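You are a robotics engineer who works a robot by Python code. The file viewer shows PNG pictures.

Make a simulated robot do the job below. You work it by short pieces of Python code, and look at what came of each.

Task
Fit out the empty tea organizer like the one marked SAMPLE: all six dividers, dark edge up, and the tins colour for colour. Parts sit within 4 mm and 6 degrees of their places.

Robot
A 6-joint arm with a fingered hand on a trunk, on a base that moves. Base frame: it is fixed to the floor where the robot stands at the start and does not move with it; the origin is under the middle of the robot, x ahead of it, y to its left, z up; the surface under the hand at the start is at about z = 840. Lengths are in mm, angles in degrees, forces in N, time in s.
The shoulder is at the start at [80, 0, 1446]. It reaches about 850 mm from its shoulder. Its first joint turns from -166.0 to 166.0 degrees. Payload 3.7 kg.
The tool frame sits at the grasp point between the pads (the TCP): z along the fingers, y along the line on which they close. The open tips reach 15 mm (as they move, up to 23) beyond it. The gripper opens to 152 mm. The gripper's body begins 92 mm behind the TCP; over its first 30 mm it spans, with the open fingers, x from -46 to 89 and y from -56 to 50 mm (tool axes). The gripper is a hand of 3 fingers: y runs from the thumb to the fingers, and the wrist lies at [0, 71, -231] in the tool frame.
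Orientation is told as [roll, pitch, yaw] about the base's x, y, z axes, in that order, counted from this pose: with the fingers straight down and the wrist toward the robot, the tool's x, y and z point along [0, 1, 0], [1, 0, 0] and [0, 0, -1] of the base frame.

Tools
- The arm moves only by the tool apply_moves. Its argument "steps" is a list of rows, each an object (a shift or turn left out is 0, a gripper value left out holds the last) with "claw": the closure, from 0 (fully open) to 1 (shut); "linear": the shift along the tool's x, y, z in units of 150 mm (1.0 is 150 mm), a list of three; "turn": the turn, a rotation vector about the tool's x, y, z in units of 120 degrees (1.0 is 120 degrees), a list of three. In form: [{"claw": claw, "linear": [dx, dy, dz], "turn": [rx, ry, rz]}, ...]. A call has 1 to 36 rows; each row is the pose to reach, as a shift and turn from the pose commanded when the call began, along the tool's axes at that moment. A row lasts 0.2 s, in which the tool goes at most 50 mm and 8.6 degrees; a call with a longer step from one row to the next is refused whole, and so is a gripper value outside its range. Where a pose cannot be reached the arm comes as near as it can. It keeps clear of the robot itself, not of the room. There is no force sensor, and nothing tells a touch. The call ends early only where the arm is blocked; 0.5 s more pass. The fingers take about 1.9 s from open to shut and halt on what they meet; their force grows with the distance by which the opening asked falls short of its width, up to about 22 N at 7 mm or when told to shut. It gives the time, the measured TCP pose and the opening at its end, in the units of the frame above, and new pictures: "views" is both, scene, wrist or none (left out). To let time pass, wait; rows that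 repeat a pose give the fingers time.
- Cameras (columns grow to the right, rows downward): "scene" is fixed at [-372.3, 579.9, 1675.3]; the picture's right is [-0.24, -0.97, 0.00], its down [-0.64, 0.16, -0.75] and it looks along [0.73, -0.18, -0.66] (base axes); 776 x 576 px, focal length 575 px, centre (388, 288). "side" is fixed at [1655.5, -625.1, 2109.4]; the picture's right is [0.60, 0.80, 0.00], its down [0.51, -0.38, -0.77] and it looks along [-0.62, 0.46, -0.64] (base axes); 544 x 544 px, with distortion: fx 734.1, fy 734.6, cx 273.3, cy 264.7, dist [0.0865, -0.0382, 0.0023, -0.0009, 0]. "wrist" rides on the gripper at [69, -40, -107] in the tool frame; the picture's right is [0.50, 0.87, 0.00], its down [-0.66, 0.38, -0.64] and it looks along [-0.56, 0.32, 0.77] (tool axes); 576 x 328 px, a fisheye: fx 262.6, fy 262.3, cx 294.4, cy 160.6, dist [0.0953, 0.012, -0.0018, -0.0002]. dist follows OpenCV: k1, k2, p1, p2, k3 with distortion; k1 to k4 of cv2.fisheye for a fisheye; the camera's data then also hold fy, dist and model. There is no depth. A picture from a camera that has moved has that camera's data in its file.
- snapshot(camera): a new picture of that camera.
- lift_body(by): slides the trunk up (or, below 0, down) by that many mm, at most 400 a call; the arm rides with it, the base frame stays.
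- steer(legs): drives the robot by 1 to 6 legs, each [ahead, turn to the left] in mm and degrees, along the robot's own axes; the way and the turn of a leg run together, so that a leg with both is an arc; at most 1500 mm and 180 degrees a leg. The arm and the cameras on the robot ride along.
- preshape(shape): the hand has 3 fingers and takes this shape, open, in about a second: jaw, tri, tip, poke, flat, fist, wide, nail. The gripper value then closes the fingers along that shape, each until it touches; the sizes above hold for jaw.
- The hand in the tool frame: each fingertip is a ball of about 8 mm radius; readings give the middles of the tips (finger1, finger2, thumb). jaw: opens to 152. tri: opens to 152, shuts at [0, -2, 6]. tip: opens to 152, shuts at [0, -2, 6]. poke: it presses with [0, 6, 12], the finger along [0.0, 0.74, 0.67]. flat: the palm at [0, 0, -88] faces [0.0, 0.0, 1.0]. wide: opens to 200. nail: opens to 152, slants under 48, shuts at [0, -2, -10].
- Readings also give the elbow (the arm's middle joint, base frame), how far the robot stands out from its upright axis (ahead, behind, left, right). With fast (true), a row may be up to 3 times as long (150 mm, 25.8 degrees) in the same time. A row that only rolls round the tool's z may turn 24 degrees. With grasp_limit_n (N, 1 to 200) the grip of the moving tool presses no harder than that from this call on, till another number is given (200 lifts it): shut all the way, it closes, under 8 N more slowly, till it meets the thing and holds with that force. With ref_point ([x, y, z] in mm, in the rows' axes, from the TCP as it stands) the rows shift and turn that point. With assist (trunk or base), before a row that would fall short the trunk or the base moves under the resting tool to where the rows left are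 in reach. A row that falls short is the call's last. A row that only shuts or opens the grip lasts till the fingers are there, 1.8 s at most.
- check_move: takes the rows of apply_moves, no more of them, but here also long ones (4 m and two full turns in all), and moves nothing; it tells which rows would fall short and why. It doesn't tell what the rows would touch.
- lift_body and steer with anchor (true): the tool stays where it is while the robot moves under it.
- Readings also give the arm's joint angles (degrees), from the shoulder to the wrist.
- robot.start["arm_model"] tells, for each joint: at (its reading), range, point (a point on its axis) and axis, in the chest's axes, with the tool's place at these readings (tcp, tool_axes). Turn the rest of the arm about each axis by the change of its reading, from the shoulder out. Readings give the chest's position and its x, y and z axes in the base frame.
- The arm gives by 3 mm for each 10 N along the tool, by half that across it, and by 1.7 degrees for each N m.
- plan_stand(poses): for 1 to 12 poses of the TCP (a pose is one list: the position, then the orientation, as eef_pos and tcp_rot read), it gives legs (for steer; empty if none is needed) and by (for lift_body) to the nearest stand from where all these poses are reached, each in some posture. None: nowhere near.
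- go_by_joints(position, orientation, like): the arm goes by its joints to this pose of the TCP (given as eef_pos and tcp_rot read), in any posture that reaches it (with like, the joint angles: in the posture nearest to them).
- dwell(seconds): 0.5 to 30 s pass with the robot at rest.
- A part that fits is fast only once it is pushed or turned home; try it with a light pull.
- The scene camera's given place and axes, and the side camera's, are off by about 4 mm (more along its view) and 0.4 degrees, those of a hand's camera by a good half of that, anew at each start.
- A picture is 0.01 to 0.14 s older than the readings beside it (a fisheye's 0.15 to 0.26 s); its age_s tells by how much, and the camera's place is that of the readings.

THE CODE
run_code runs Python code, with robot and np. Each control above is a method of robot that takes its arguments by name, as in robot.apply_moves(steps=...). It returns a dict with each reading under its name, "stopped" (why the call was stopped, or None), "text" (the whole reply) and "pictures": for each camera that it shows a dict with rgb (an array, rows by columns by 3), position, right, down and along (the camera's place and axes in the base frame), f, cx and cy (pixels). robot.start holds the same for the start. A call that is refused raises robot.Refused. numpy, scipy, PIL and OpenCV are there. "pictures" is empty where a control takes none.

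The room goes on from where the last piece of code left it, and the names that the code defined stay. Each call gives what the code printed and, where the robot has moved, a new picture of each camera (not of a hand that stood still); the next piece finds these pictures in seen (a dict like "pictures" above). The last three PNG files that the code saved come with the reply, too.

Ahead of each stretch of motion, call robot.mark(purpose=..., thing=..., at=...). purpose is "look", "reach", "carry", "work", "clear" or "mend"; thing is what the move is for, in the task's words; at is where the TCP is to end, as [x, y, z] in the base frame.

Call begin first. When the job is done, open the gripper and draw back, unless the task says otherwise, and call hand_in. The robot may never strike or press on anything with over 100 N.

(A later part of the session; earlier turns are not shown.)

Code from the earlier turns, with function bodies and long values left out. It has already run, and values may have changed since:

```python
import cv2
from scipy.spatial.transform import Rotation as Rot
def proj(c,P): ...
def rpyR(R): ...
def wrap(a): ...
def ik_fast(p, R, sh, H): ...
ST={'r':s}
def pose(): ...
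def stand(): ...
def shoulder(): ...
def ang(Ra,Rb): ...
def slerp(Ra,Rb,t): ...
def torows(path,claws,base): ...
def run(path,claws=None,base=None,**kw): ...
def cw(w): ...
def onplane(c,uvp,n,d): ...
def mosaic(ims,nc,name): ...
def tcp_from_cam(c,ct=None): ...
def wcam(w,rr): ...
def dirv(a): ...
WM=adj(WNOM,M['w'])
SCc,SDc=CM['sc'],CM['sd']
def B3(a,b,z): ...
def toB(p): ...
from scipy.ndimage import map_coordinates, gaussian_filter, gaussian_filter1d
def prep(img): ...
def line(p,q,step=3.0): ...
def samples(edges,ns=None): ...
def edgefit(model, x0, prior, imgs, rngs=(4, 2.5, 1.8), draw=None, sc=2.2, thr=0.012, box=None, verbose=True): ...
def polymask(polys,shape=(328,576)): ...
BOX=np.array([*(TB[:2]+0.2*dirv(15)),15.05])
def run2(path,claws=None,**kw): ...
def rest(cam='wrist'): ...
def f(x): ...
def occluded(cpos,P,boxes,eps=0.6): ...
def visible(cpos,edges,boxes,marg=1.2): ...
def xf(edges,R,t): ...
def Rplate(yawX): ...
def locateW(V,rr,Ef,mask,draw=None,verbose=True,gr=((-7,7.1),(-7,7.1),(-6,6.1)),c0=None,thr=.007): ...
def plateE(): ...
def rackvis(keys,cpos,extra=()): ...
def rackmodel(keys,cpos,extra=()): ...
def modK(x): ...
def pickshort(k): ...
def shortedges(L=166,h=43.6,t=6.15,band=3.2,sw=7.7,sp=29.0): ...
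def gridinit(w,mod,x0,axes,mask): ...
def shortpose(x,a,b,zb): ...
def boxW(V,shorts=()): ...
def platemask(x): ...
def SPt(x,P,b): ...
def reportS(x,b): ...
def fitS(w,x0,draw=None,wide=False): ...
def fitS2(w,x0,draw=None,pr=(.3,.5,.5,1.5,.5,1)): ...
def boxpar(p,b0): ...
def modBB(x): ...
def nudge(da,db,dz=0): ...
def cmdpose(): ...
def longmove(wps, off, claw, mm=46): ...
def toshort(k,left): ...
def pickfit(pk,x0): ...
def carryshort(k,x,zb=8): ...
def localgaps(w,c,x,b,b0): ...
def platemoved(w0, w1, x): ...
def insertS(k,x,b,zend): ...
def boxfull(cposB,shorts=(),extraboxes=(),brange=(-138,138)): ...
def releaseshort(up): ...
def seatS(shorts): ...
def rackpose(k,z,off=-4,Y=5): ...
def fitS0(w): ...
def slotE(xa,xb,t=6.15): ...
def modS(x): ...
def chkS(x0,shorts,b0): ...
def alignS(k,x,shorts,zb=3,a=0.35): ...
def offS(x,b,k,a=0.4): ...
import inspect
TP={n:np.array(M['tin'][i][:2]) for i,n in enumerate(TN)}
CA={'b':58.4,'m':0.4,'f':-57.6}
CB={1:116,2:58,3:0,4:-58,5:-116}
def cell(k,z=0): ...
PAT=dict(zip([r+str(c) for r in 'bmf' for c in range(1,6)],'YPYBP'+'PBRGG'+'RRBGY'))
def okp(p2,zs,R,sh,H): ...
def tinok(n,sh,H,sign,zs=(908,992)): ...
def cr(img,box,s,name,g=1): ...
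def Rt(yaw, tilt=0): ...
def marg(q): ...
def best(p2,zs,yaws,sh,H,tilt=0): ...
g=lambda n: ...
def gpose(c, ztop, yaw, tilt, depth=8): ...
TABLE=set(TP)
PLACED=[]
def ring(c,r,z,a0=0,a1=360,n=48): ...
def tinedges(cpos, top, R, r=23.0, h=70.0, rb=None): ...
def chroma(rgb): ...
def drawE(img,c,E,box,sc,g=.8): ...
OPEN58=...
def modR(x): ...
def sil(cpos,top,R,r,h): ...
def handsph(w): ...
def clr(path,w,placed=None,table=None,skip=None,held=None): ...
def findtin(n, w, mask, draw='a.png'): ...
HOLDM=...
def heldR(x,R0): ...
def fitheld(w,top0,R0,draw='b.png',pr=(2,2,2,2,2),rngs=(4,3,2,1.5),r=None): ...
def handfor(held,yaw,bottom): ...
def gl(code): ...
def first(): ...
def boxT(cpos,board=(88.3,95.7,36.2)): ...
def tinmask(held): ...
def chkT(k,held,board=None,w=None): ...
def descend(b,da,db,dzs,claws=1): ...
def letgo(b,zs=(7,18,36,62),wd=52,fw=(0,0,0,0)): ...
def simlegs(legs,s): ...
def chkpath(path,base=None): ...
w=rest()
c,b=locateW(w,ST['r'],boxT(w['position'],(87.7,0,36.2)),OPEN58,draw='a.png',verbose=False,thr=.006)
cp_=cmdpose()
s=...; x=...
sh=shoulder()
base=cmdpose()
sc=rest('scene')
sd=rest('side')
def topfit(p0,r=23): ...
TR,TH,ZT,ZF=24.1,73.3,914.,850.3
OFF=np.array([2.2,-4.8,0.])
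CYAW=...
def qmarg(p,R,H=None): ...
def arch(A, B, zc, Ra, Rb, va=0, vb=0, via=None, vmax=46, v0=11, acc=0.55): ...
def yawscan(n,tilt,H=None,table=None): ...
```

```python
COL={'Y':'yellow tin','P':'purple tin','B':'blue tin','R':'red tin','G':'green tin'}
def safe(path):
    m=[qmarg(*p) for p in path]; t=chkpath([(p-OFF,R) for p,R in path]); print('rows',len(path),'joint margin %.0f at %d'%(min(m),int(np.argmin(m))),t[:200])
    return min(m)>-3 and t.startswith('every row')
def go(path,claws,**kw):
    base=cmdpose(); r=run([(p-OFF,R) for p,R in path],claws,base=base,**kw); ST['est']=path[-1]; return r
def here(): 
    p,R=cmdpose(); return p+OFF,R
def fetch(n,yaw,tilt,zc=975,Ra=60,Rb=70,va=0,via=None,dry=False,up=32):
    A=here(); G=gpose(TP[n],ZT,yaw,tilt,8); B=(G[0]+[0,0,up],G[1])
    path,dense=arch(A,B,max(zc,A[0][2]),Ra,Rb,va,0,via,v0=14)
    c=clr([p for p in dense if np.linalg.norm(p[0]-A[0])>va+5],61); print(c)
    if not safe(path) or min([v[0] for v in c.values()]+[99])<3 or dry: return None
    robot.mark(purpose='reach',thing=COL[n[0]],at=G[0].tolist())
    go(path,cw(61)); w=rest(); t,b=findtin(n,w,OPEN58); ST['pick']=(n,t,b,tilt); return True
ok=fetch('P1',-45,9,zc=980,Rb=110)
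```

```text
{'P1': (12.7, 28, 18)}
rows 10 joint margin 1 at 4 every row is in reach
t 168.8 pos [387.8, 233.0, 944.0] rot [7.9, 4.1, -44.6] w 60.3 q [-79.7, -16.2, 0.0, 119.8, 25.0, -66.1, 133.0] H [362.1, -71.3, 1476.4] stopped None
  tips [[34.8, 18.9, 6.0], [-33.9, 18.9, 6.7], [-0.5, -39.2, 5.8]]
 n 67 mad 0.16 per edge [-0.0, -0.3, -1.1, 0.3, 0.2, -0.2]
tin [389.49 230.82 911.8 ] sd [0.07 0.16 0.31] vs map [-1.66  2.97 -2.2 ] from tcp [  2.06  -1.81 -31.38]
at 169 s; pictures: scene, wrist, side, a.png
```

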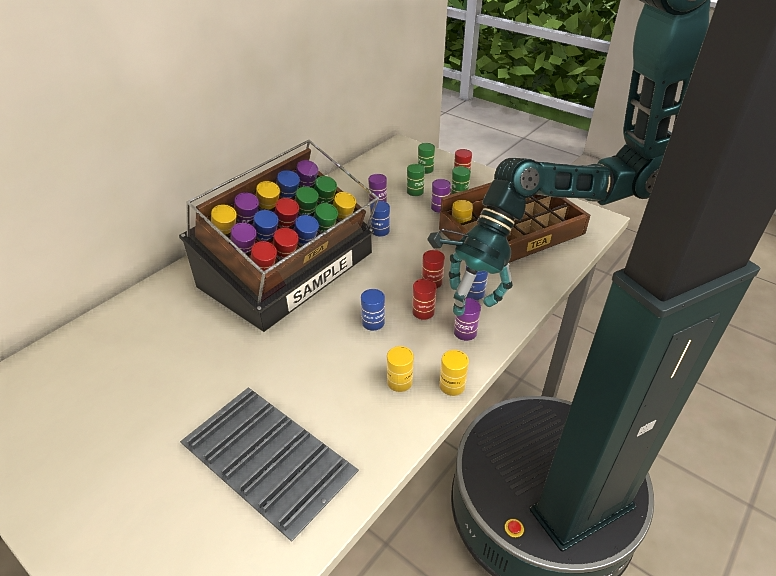

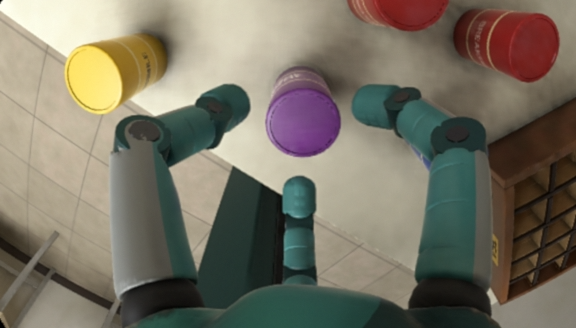

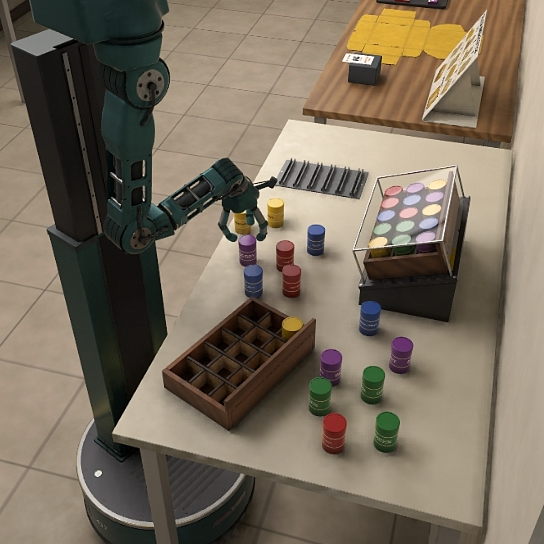

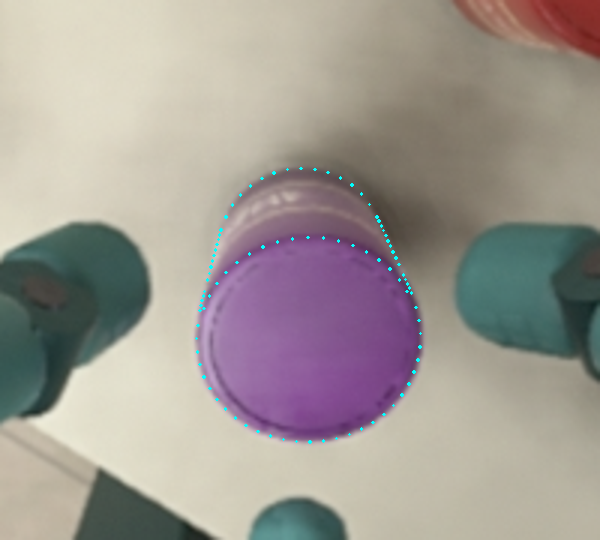

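```python
def findtin(n,w,mask,draw='a.png'):
    c=wcam(w,ST['r']); ch=chroma(w['rgb']); I=prep(ch); t0=np.array([*TP[n],914.5])
    P,T,_=samples(sil(c['position'],t0,np.eye(3),23.7,TH)); gx=gaussian_filter(I,(1,1,0),order=(0,1,0)); gy=gaussian_filter(I,(1,1,0),order=(1,0,0))
    bst=(-1,None)
    for dx in np.arange(-12,12.1,1):
        for dy in np.arange(-12,12.1,1):
            u=proj(c,P+[dx,dy,0]); t=proj(c,P+[dx,dy,0]+.2*T)-u; t/=np.linalg.norm(t,axis=1)[:,None]; X=np.clip(u[:,0].round().astype(int),0,575); Y=np.clip(u[:,1].round().astype(int),0,327)
            s=(np.sqrt(np.linalg.norm(-gx[Y,X]*t[:,1:]+gy[Y,X]*t[:,:1],axis=1))*~mask[Y,X]).mean()
            if s>bst[0]: bst=(s,t0+[dx,dy,0])
    x,s=edgefit(lambda x:[(c,sil(c['position'],x[:3],np.eye(3),x[3],TH))],[*bst[1],23.7],[3,3,.8,.25],[(ch,mask)],rngs=(3,2,1.5),thr=.003)
    p,R=tcp_from_cam(c); print('tin',x,'vs map',x[:3]-t0,'from tcp',x[:3]-p); ST['fit']=(x,s)
    if draw: drawE(w['rgb'],c,tinedges(c['position'],x[:3],np.eye(3),x[3],TH),(200,10,400,190),3).save(draw)
    return x[:3],(p,R)
def grab(depth=8.5):
    n,t,b,tilt=ST['pick']; R=b[1]; G=(t-[0,0,depth]-R@[0,.5,6],R); h=b[0][2]-G[0][2]
    path=[(G[0]+[0,0,z],R) for z in (min(h-5,24),12,4,0)]
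    if not safe(path): return
    ST['est']=b; run2(path+[G],[cw(61)]*4+[1],grasp_limit_n=12)
    w=rest(); p,R=pose(); ST['held']=fitheld(w,R.T@[0,0,depth]+[0,.5,6],R.T); TABLE.discard(n); print('tips mid',np.mean(ST['r']['fingertips'],0))
t,b=findtin('P1',rest(),OPEN58); ST['pick']=('P1',t,b,9); grab()
```

```text
n 69 mad 0.19 per edge [-0.1, -0.2, -1.1, 0.1, 0.9, -0.1]
tin [389.65 231.84 914.43  23.6 ] vs map [-1.49  4.   -0.07] from tcp [  2.22  -0.79 -28.75]
rows 4 joint margin 29 at 0 every row is in reach
t 171.0 pos [391.9, 229.9, 912.4] rot [7.8, 4.2, -44.7] w 43.7 q [-78.8, -16.8, 0.0, 113.6, 27.2, -60.4, 128.8] H [362.1, -71.2, 1476.4] stopped None
  tips [[25.9, 14.4, 4.6], [-25.8, 15.1, 5.9], [0.2, -27.8, 5.9]]
 n 59 mad 0.13 per edge [-0.0, None, -0.3, 0.3, 0.0, -0.1]
held top [ 1.13  0.34 -0.08] turn [-0.03 -0.17] sd [0.29 0.2  0.27 0.24 0.15] lean in hand 8.8 axis at tips [0.31 0.81 6.  ]
tips mid [0.1  0.57 5.47]
at 171 s; pictures: scene, wrist, side, a.png, b.png
```

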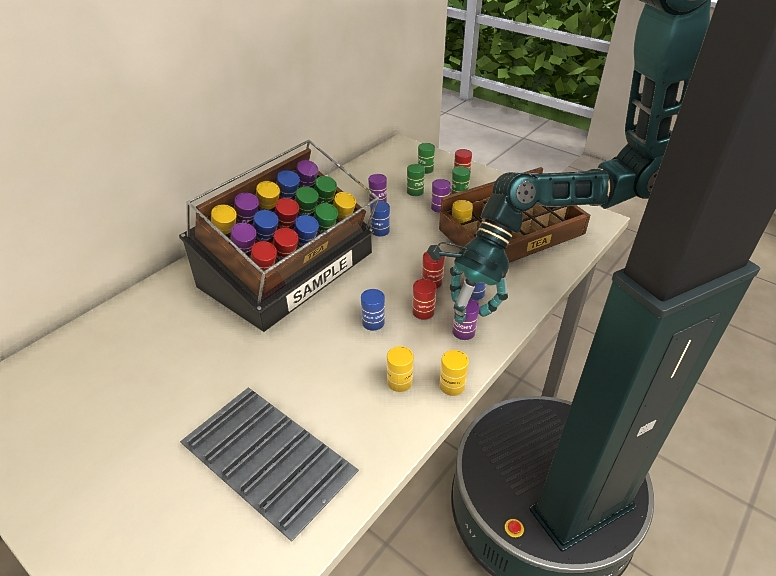

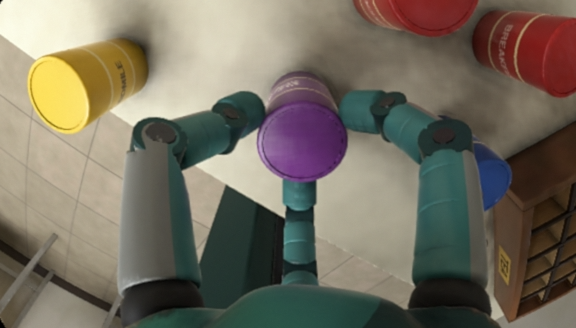

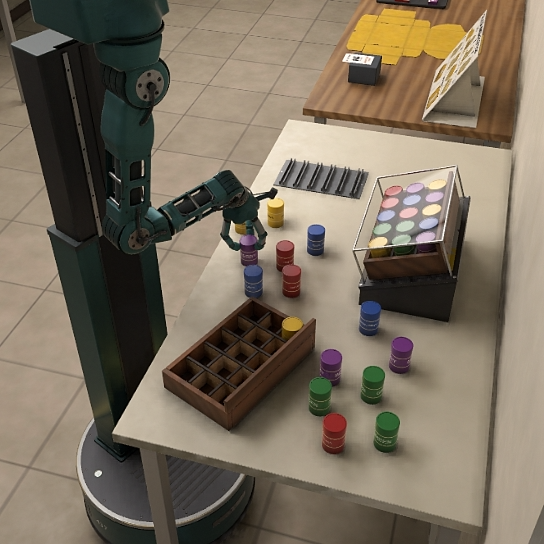

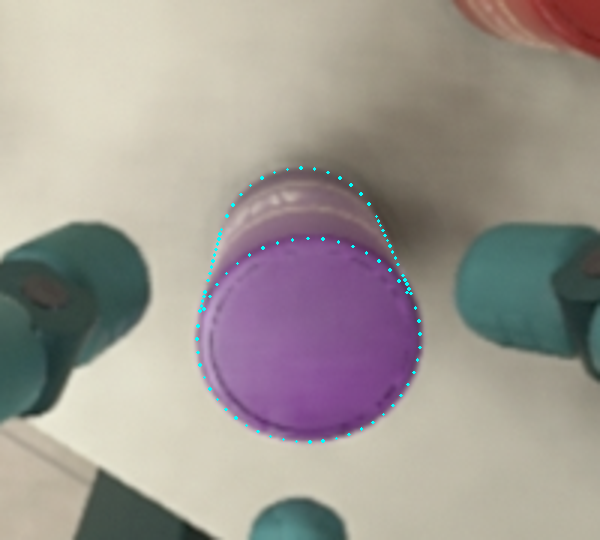

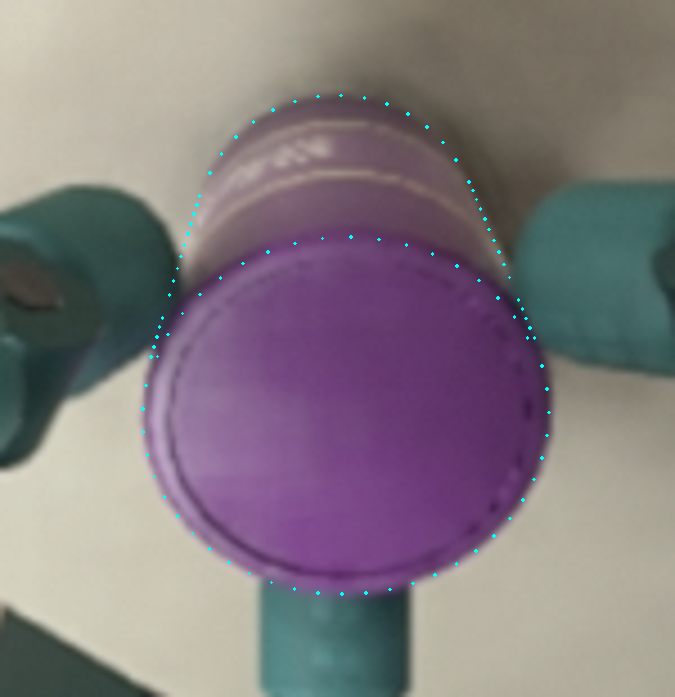

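```python
def carry(n,k,zb=935,Ra=50,Rb=22,via=None,bias=(0,0),dry=False,va=15,zh=902,minc=4):
    held=ST['held']; A=here(); B=handfor(held,CYAW[k],B3(CA[k[0]]+bias[0],CB[int(k[1])]+bias[1],zh))
    path,dense=arch(A,B,B[0][2]-zh+zb,Ra,Rb,va,10,via)
    c=clr([p for p in dense if np.linalg.norm(p[0]-A[0])>va+5],45,held=held); print(c)
    if not safe(path) or min([v[0] for v in c.values()]+[99])<minc or dry: return None
    robot.mark(purpose='carry',thing=COL[n[0]],at=(B[0]-[0,0,zh-852]).tolist())
    go(path,1); w=rest(); h=fitheld(w,held[0],held[1],rngs=(2.5,1.5),pr=(2,2,2,1,1))
    print('shift in hand: top',h[0]-held[0],'bottom',(h[0]-TH*h[1][:,2])-(held[0]-TH*held[1][:,2]))
    ST['chk']=chkT(k,held,(87.7,0,36.2),w); print('vision-cmd',ST['chk'][0][0]-cmdpose()[0]); return True
ok=carry('P1','b2',bias=(-1,-.5),via=(565,165))
```

```text
{'board': (7.0, 33, 74), 'box': (4.3, 35, 58), 'b1': (7.5, 30, 94)}
rows 13 joint margin 3 at 5 every row is in reach
t 174.1 pos [732.2, 70.2, 975.3] rot [8.0, 4.4, -106.4] w 43.2 q [2.6, -8.3, 0.0, 120.0, 35.2, -82.8, 119.7] H [362.0, -71.1, 1476.4] stopped None
  tips [[25.9, 14.4, 4.6], [-25.8, 15.1, 5.9], [0.2, -27.8, 5.9]]
 n 52 mad 0.22 per edge [-0.1, None, 0.9, None, 0.3, -0.1]
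held top [ 3.21 -0.27 -3.  ] turn [0.56 0.25] sd [0.36 0.25 0.33 0.32 0.19] lean in hand 8.4 axis at tips [2.02 0.32 6.  ]
shift in hand: top [ 2.08 -0.62 -2.93] bottom [ 2.34 -1.34 -2.84]
 cam dev [ 5.25 -0.17 -1.58  0.37  0.14  0.18] sd [0.24 0.18 0.12 0.04 0.05 0.02]
bottom off [ -1.64  -0.06 903.27] top off [ -1.44  -0.25 976.57] | tcp [ 56.19  58.63 976.37] est [ 56.64  58.39 975.1 ] cmd [ 55.29  63.72 975.43] read [ 56.66  63.85 975.3 ]
vision-cmd [ 2.18 -4.68  0.94]
at 174 s; pictures: scene, wrist, side, b.png, a.png
```

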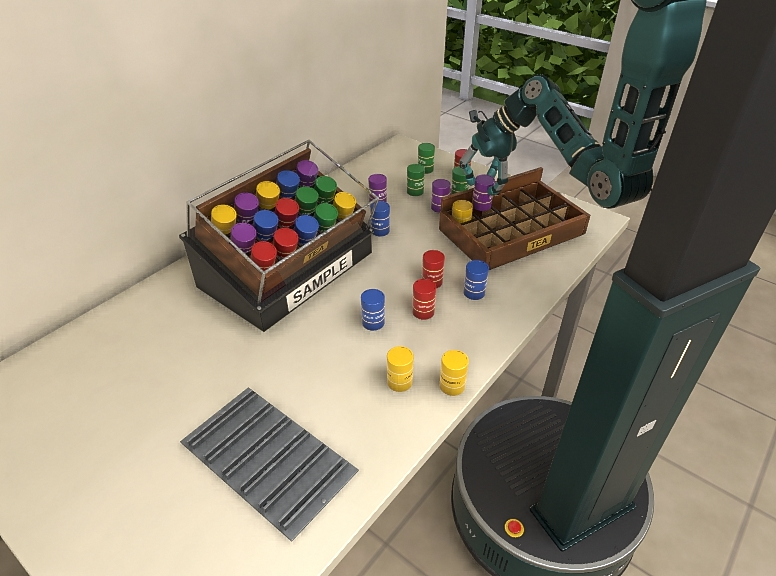

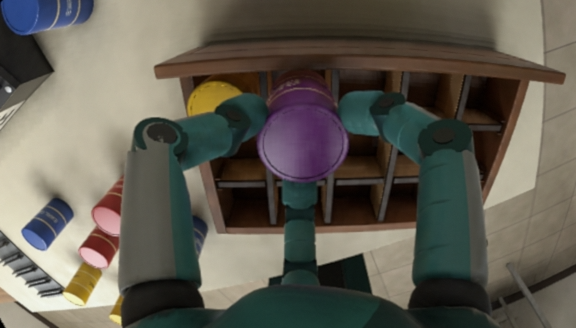

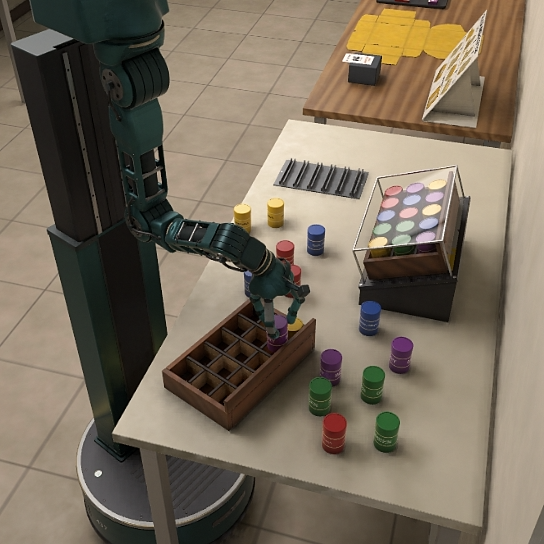

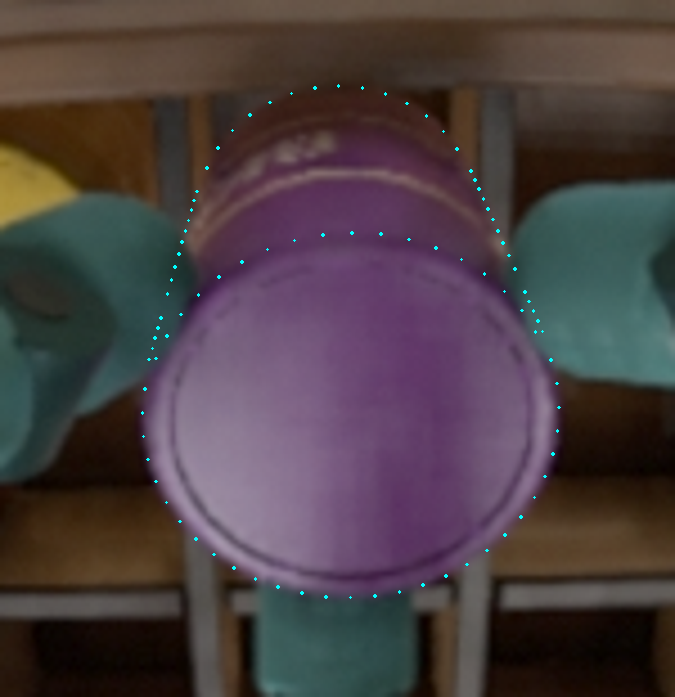

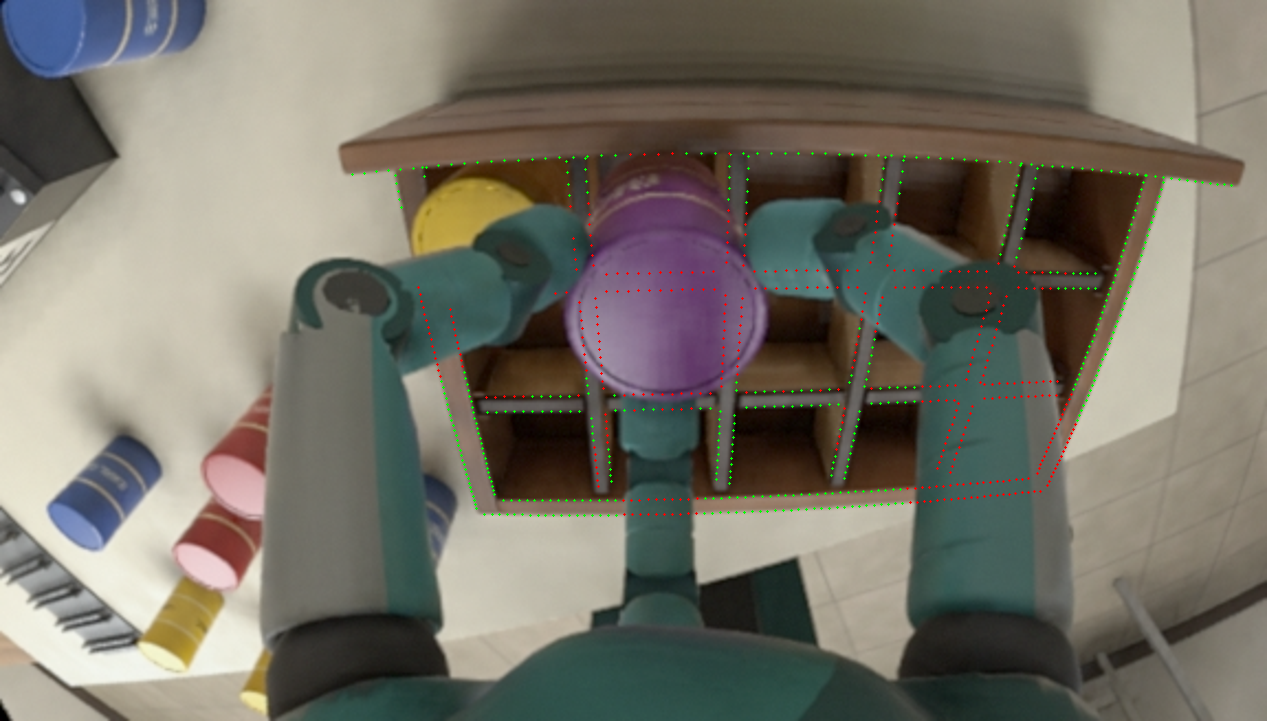

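```python
def inhand(w,held):
    ch=chroma(w['rgb'])
    x,s=edgefit(lambda x:[(WM,tinedges(WM['position'],held[0]+x[:3],held[1],x[3],TH)[:1])],[0,0,0,TR],[3,3,.01,1],[(ch,HOLDM)],rngs=(3,2,1.5),thr=.003,verbose=False)
    print(' top shift',x[:2],'r %.1f'%x[3]); return np.linalg.norm(x[:2])
def put(k,aim=(-.4,0),end=(-1.0,-.3),two=True,zend=852):
    held=ST['held']; b,bo,to=ST['chk']; da,db=aim[0]-bo[0],aim[1]-bo[1]
    if two:
        dz=882-bo[2]; descend(b,da,db,[-2,-7,dz*.65,dz]); b,bo,to=ST['chk']=chkT(k,held,(87.7,0,36.2))
        if inhand(ST['w'],held)>2.0: return False
        dz=zend-bo[2]; descend(b,end[0]-bo[0],end[1]-bo[1],[dz*.4,dz*.8,dz])
    else:
        p,R=b; ST['est']=b; dz=zend-bo[2]; f=lambda a_,b_,z:(p+np.array([*(a_*dirv(BOX[2])+b_*dirv(BOX[2]+90)),z]),R)
        ea,eb=end[0]-bo[0],end[1]-bo[1]
        run2([f(da,db,-2),f(da,db,-8),f(da,db,-18),f((da+ea)/2,(db+eb)/2,dz+18),f(ea,eb,dz+6),f(ea,eb,dz)],1)
    b,bo,to=ST['chk']=chkT(k,held,(87.7,0,36.2)); return inhand(ST['w'],held)<2.0
print(put('b2'))
```

```text
t 175.3 pos [731.3, 72.4, 953.3] rot [8.0, 4.4, -106.4] w 43.2 q [2.3, -9.0, 0.0, 116.1, 35.4, -78.8, 117.2] H [362.3, -71.2, 1476.4] stopped None
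  tips [[25.9, 14.4, 4.6], [-25.8, 15.1, 5.9], [0.2, -27.8, 5.9]]
 cam dev [ 5.34  0.54 -3.42  0.22  0.01  0.18] sd [0.21 0.16 0.12 0.04 0.04 0.02]
bottom off [ -0.55   0.65 883.44] top off [ -0.56   0.6  956.74] | tcp [ 57.08  59.48 956.53] est [ 57.44  58.69 955.1 ] cmd [ 57.31  63.52 954.1 ] read [ 56.35  66.2  953.3 ]
 top shift [0.39 0.46] r 24.8
t 176.2 pos [731.7, 69.2, 921.3] rot [8.0, 4.4, -106.4] w 43.2 q [2.8, -9.7, 0.0, 109.9, 36.7, -73.5, 112.6] H [362.2, -71.2, 1476.4] stopped None
  tips [[25.9, 14.4, 4.6], [-25.8, 15.1, 5.9], [0.2, -27.8, 5.9]]
 cam dev [ 5.32  1.81 -5.38  0.21  0.03  0.14] sd [0.16 0.13 0.12 0.04 0.04 0.02]
bottom off [ -1.84  -1.28 853.73] top off [ -1.83  -1.36 927.03] | tcp [ 55.81  57.53 926.83] est [ 56.63  58.53 925.1 ] cmd [ 56.09  62.82 922.43] read [ 55.92  63.01 921.3 ]
 top shift [0.43 0.51] r 24.7
True
at 176 s; pictures: scene, wrist, side, a.png
```

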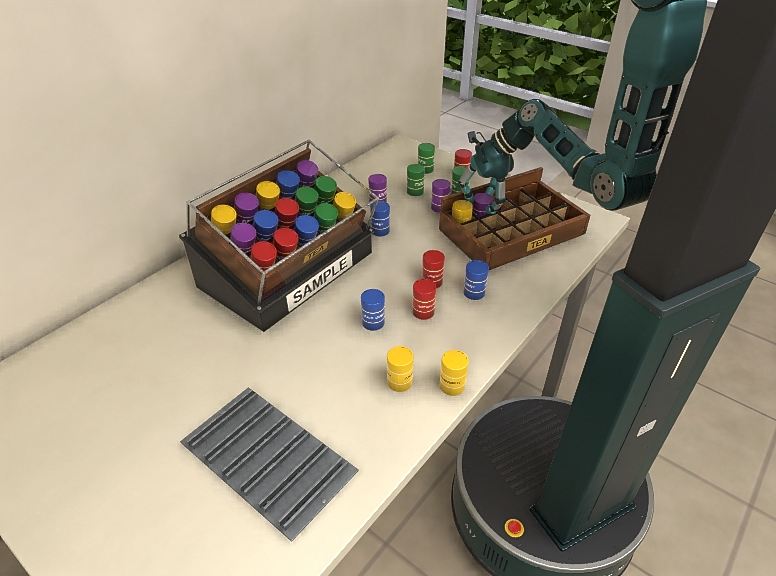

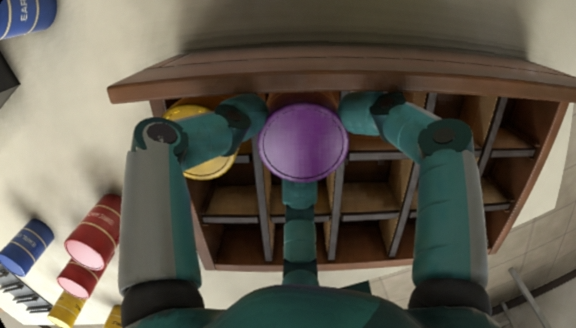

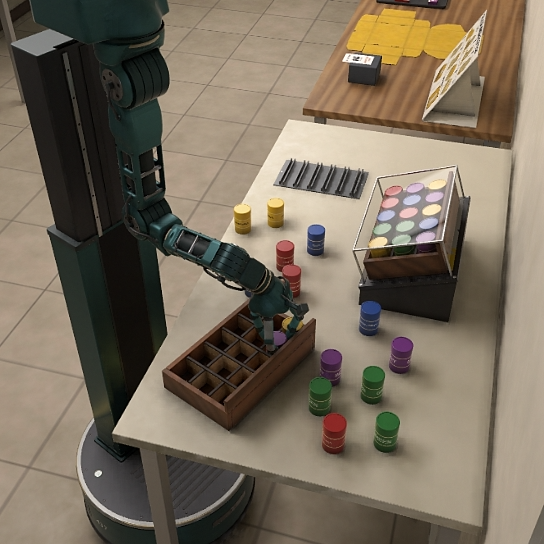

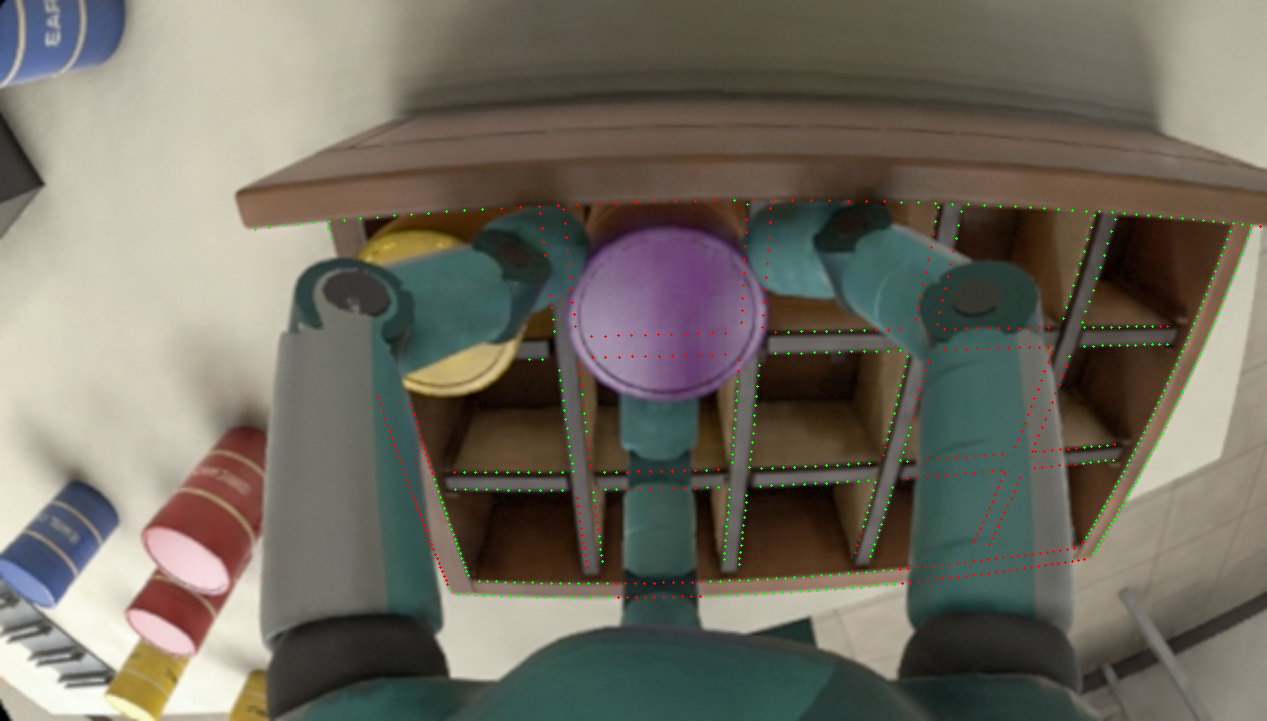

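```python
b,bo,to=chkT('b2',ST['held'],None,ST['w'])
c=ST['c']
x,s=edgefit(lambda x:[(c,[line(B3(x[0],-150,x[1]),B3(x[0],150,x[1]),4),line(B3(x[0],153.3,x[1]),B3(x[0]+7.5,153.3,x[1]),1)])],[87.7,933.9],[1,2],[(ST['w']['rgb'],HOLDM)],rngs=(3,2,1.5),thr=.005); print(x,s)
```

```text
cam dev [ 5.55  2.13 -5.27  0.14  0.07  0.1 ] sd [0.18 0.2  0.13 0.05 0.04 0.03]
bottom off [ -1.97  -1.41 853.73] top off [ -2.04  -1.49 927.03] | tcp [ 55.6   57.39 926.83] est [ 56.63  58.53 925.1 ] cmd [ 56.09  62.82 922.43] read [ 55.92  63.01 921.3 ]
 n 57 mad 0.42 per edge [0.0, 0.1]
[ 87.14 933.46] [0.07 0.16]
at 176 s; pictures: scene, wrist, side, a.png
```

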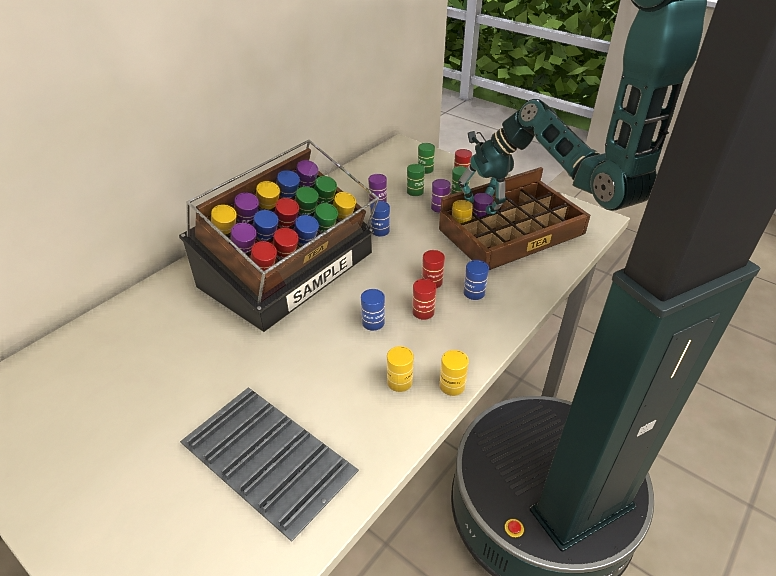

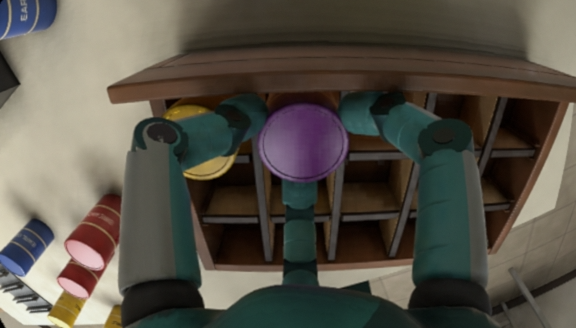

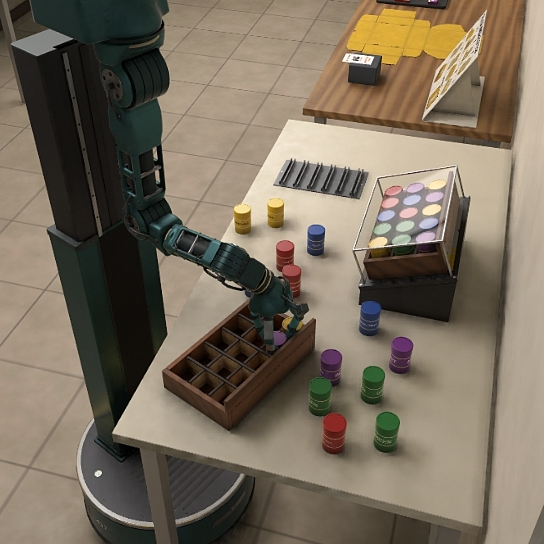

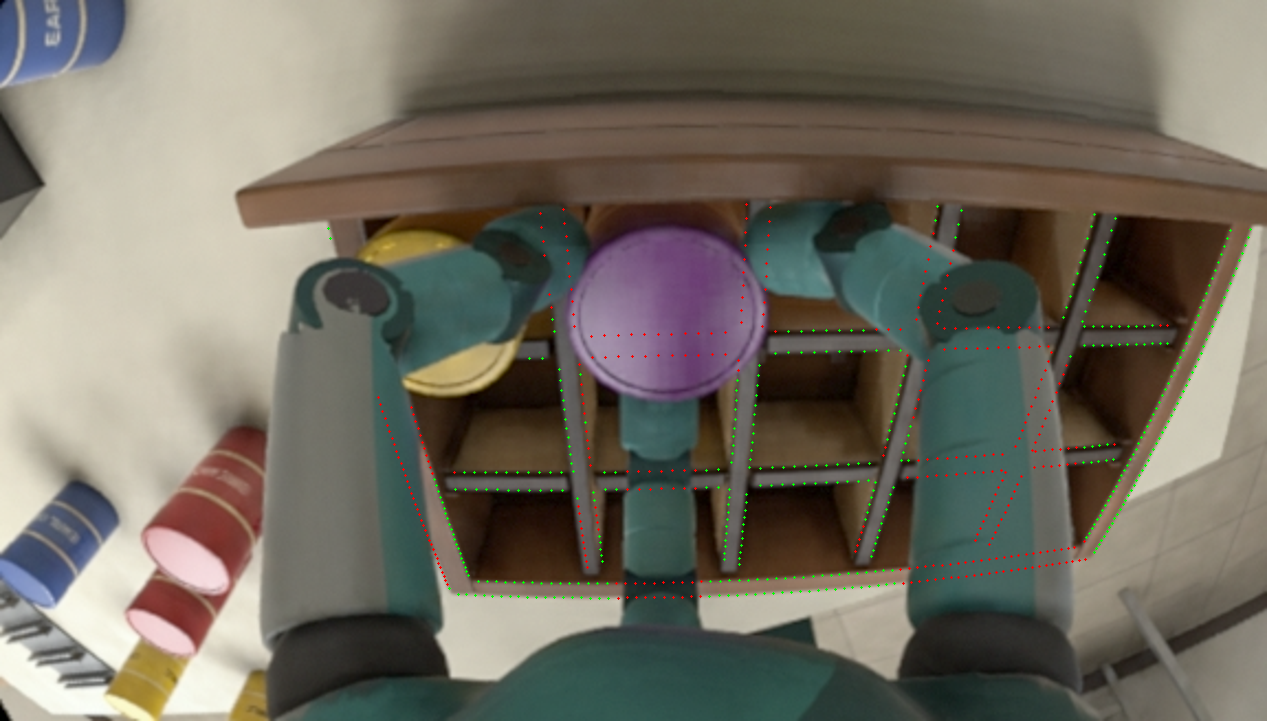

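```python
BRD=(87.3,0,35.9)
def chkT(k,held,board=BRD,w=None):
    w=w or rest(); ST['w']=w
    c,b=locateW(w,ST['r'],boxT(w['position'],BRD),HOLDM|tinmask(held),draw='a.png',verbose=False,thr=.006,gr=((-7,9.1),(-7,7.1),(-8,7.1)))
    top=toB(b[0]+b[1]@held[0]); bot=toB(b[0]+b[1]@(held[0]-TH*held[1][:,2])); cc=np.array([CA[k[0]],CB[int(k[1])],0])
    print('bottom off',bot-cc,'top off',top-cc,'| tcp',toB(b[0]),'est',toB(ST['est'][0])); ST['c']=c
    return b,bot-cc,top-cc
exec(inspect.getsource(findtin).replace("[*bst[1],23.7],[3,3,.8,.25]","[*bst[1],23.85],[3,3,2.5,.08]").replace("914.5","913.5"))
def release(k):
    b=ST['chk'][0]; p,R=b; ST['est']=b
    robot.mark(purpose='clear',thing=COL[PAT[k]],at=(p+[0,0,30]).tolist()); run2([b],cw(52)); PLACED.append(k)
def fetch(n,yaw,tilt,zc=972,Ra=45,Rb=90,va=22,via=None,dry=False,up=34,rel=None):
    A=here(); G=gpose(TP[n],ZT,yaw,tilt,8); B=(G[0]+[0,0,up],G[1])
    path,dense=arch(A,B,max(zc,A[0][2]),Ra,Rb,va,0,via,v0=9,acc=.7)
    c=clr([p for p in dense if p[0][2]-A[0][2]>va+4 or np.linalg.norm((p[0]-A[0])[:2])>4],58,placed=PLACED+([rel] if rel else [])); print(c)
    if not safe(path) or min([v[0] for v in c.values()]+[99])<1 or dry: return None
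    if rel: release(rel)
    robot.mark(purpose='reach',thing=COL[n[0]],at=G[0].tolist())
    go(path,[cw(52) if np.linalg.norm(p[0]-A[0])<40 else cw(61) for p in path]); w=rest(); t,b=findtin(n,w,OPEN58); ST['pick']=(n,t,b,tilt); return True
ok=fetch('Y2',-24,9,rel='b2',via=(535,255))
```

```text
{'board': (6.1, 0, 36), 'b1': (13.3, 0, 36), 'b2': (8.8, 0, 18), 'Y2': (13.7, 43, 18)}
rows 16 joint margin 17 at 4 every row is in reach
t 177.5 pos [731.4, 69.1, 921.2] rot [8.0, 4.4, -106.4] w 50.6 q [2.8, -9.8, 0.0, 109.9, 36.7, -73.4, 112.6] H [362.0, -71.3, 1476.4] stopped None
  tips [[30.6, 16.6, 6.0], [-29.2, 17.3, 5.6], [-0.3, -33.0, 6.4]]
t 181.2 pos [295.6, 395.0, 944.0] rot [7.8, 4.6, -23.8] w 59.3 q [-87.5, 15.7, 0.0, 84.2, 33.5, -68.9, 118.9] H [362.2, -71.1, 1476.4] stopped None
  tips [[32.6, 19.6, 7.1], [-32.5, 19.2, 7.3], [0.2, -37.9, 6.1]]
 n 74 mad 0.21 per edge [-0.1, -0.1, -0.6, 0.5, -0.2, -0.1]
tin [297.37 392.9  912.56  23.84] vs map [-1.79  3.09 -0.94] from tcp [  2.04  -2.66 -31.37]
at 181 s; pictures: scene, wrist, side, a.png
```

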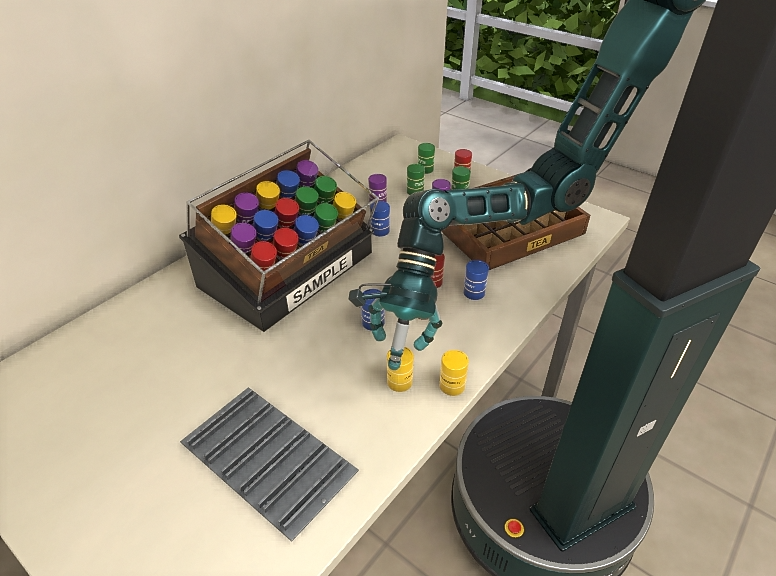

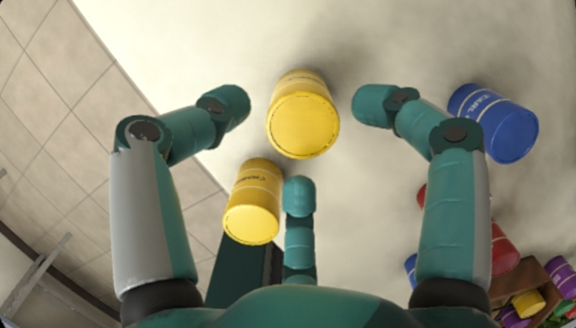

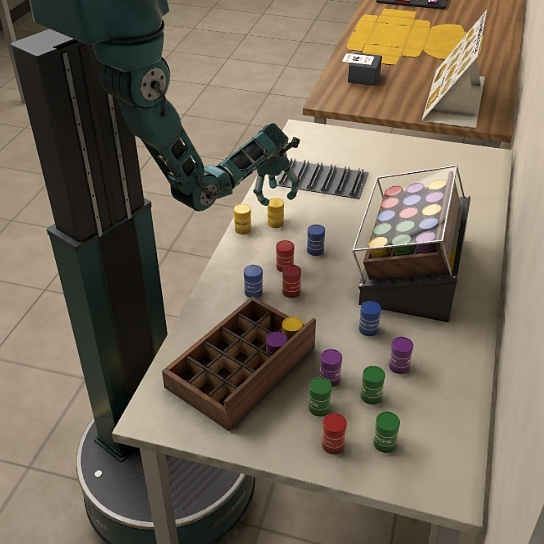

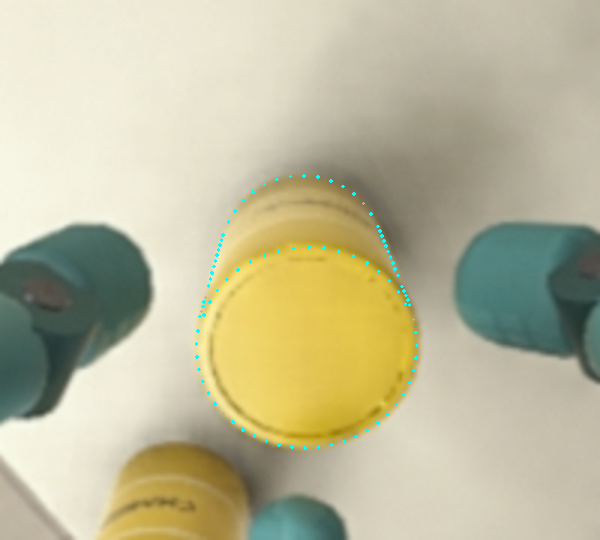

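```python
grab(8.5)
```

```text
rows 4 joint margin 30 at 0 every row is in reach
t 183.7 pos [298.8, 391.0, 912.0] rot [7.7, 4.5, -23.8] w 42.9 q [-87.1, 15.0, 0.0, 78.0, 35.3, -63.6, 114.4] H [362.0, -71.1, 1476.4] stopped None
  tips [[25.1, 14.0, 6.0], [-26.2, 15.3, 5.5], [-0.7, -29.9, 5.8]]
 n 57 mad 0.13 per edge [-0.0, None, -0.3, 0.7, -0.1, -0.0]
held top [ 0.21 -1.41 -1.96] turn [ 0.83 -0.93] sd [0.36 0.26 0.32 0.29 0.15] lean in hand 8.3 axis at tips [-0.7  -0.71  6.  ]
tips mid [-0.6  -0.2   5.77]
at 184 s; pictures: scene, wrist, side, b.png
```

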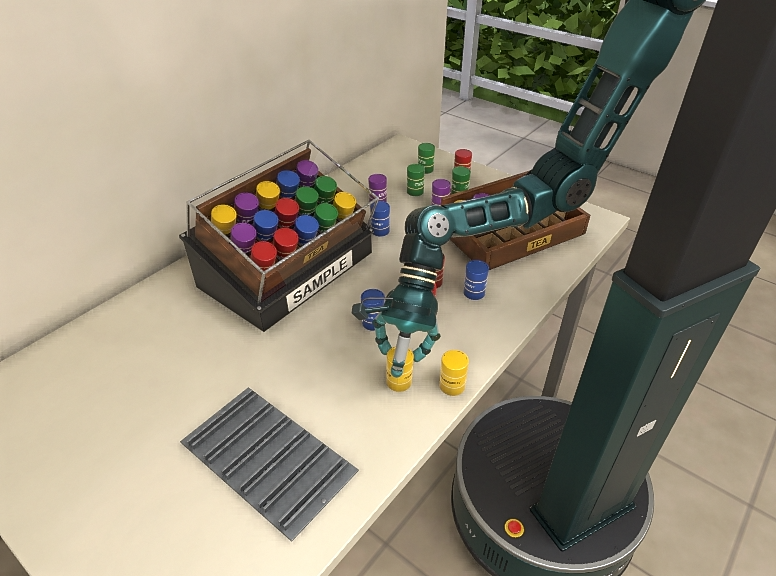

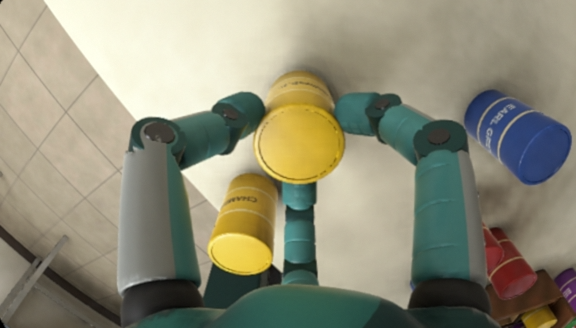

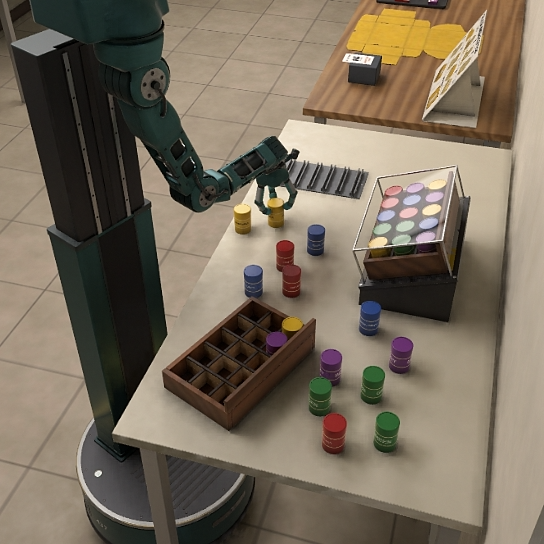

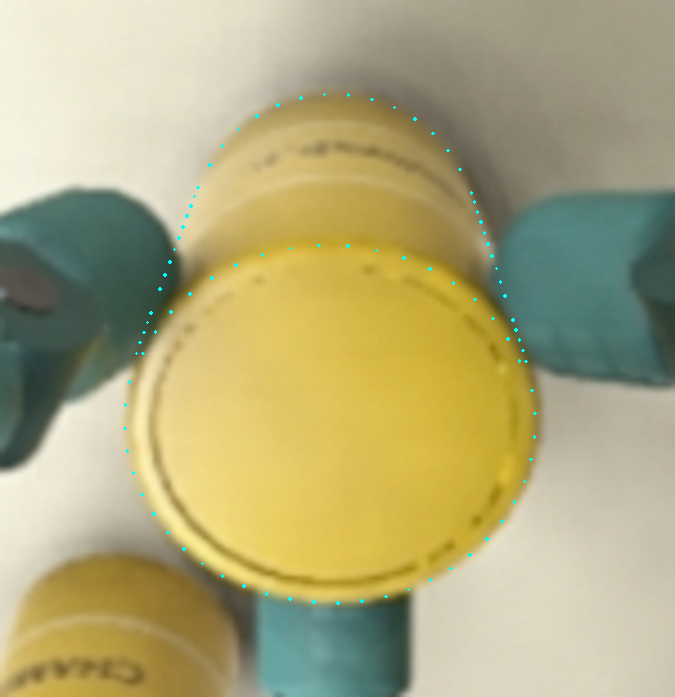

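```python
from scipy.ndimage import shift as ndshift, binary_erosion
def track(w0,w1,held):
    hp=lambda im:(lambda L:gaussian_filter(L,.6)-gaussian_filter(L,2.))(np.log(im['rgb'].astype(float).mean(2)+8))
    A_,B_=hp(w0),hp(w1); top,Rr=held
    def disc(r,z): return proj(WM,samples(xf([ring((0,0),r,z)],Rr,top))[0])
    lid=polymask([disc(TR-1.6,0)]); full=polymask([cv2.convexHull(np.vstack([disc(TR-3,0),disc(TR-3,-62)]).astype(np.float32))[:,0]])
    body=full&~polymask([disc(TR+2.5,0)])&~HOLDM; out=[]
    for m in (lid,body):
        Y,X=np.nonzero(m); a=A_[Y,X]; a=np.clip(a-a.mean(),-.15,.15); bst=(-2,)
        def ncc(dx,dy):
            v=map_coordinates(B_,[Y+dy,X+dx],order=1); v=np.clip(v-v.mean(),-.15,.15); return a@v/np.sqrt((a@a)*(v@v))
        bst=max((ncc(dx,dy),dx,dy) for dx in range(-6,7) for dy in range(-6,7))
        bst=max((ncc(bst[1]+dx,bst[2]+dy),bst[1]+dx,bst[2]+dy) for dx in np.arange(-.8,.81,.2) for dy in np.arange(-.8,.81,.2)); out.append(bst)
    print(' px shift lid %.1f %.1f (%.2f)  body %.1f %.1f (%.2f)'%(*out[0][1:],out[0][0],*out[1][1:],out[1][0])); return out
def moved(held,tr):
    # in-hand pose after the tracked shifts (no slip along the axis assumed)
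    top,Rr=held; o=Rr.T@(WM['position']-top); mid=top+Rr@np.r_[o[:2]/np.linalg.norm(o[:2])*TR,-38]
    def sh_(P,d): return onplane(WM,proj(WM,P)[0]+d,Rr[:,2],Rr[:,2]@P)-P
    d0=sh_(top,np.array(tr[0][1:])); d1=sh_(mid,np.array(tr[1][1:])) if tr[1][0]>.5 else d0
    ax=Rr[:,2]-(d1-d0)/38*.7; ax/=np.linalg.norm(ax); return top+d0,Rot.from_rotvec(np.cross(Rr[:,2],ax)).as_matrix()@Rr
def carry(n,k,zb=935,Ra=50,Rb=22,via=None,bias=(0,0),dry=False,va=15,zh=902,minc=4):
    held=ST['held']; A=here(); B=handfor(held,CYAW[k],B3(CA[k[0]]+bias[0],CB[int(k[1])]+bias[1],zh))
    path,dense=arch(A,B,B[0][2]-zh+zb,Ra,Rb,va,10,via)
    c=clr([p for p in dense if np.linalg.norm(p[0]-A[0])>va+5],45,held=held); print(c)
    if not safe(path) or min([v[0] for v in c.values()]+[99])<minc or dry: return None
    w0=rest(); robot.mark(purpose='carry',thing=COL[n[0]],at=(B[0]-[0,0,zh-852]).tolist())
    go(path,1); w=rest(); h=moved(held,track(w0,w,held)); ST['held']=h; ST['wh']=w
    print('shift in hand: top',h[0]-held[0],'bottom',(h[0]-TH*h[1][:,2])-(held[0]-TH*held[1][:,2]))
    drawE(w['rgb'],WM,tinedges(WM['position'],h[0],h[1],TR,TH),(225,50,375,205),3.5,.6).save('b.png')
    ST['chk']=chkT(k,h,BRD,w); print('vision-cmd',ST['chk'][0][0]-cmdpose()[0]); return True
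ok=carry('Y2','b3',bias=(-.3,-.3),via=(545,215),Ra=90)
```

```text
{'board': (6.2, 48, 82), 'box': (4.3, 50, 58), 'b1': (12.1, 37, 82), 'b2': (6.5, 45, 102)}
rows 18 joint margin 14 at 10 every row is in reach
t 187.8 pos [746.8, 13.1, 973.5] rot [6.3, 4.7, -106.7] w 42.7 q [16.9, -5.7, 0.0, 117.3, 41.8, -91.8, 110.3] H [362.2, -71.1, 1476.4] stopped None
  tips [[25.1, 14.0, 6.0], [-26.2, 15.3, 5.5], [-0.7, -29.9, 5.8]]
 px shift lid 0.2 -0.6 (0.78)  body 0.4 -0.8 (0.73)
shift in hand: top [ 0.36 -0.09  0.05] bottom [ 0.62 -0.03  0.07]
 cam dev [ 5.78 -0.65 -1.84  0.35 -0.    0.24] sd [0.28 0.21 0.16 0.05 0.06 0.03]
bottom off [ -2.16  -0.82 903.16] top off [ -1.38  -0.67 976.46] | tcp [ 56.01  -1.62 974.39] est [ 57.46  -1.36 973.22]
vision-cmd [ 0.39 -5.23  1.3 ]
at 188 s; pictures: scene, wrist, side, b.png, a.png
```

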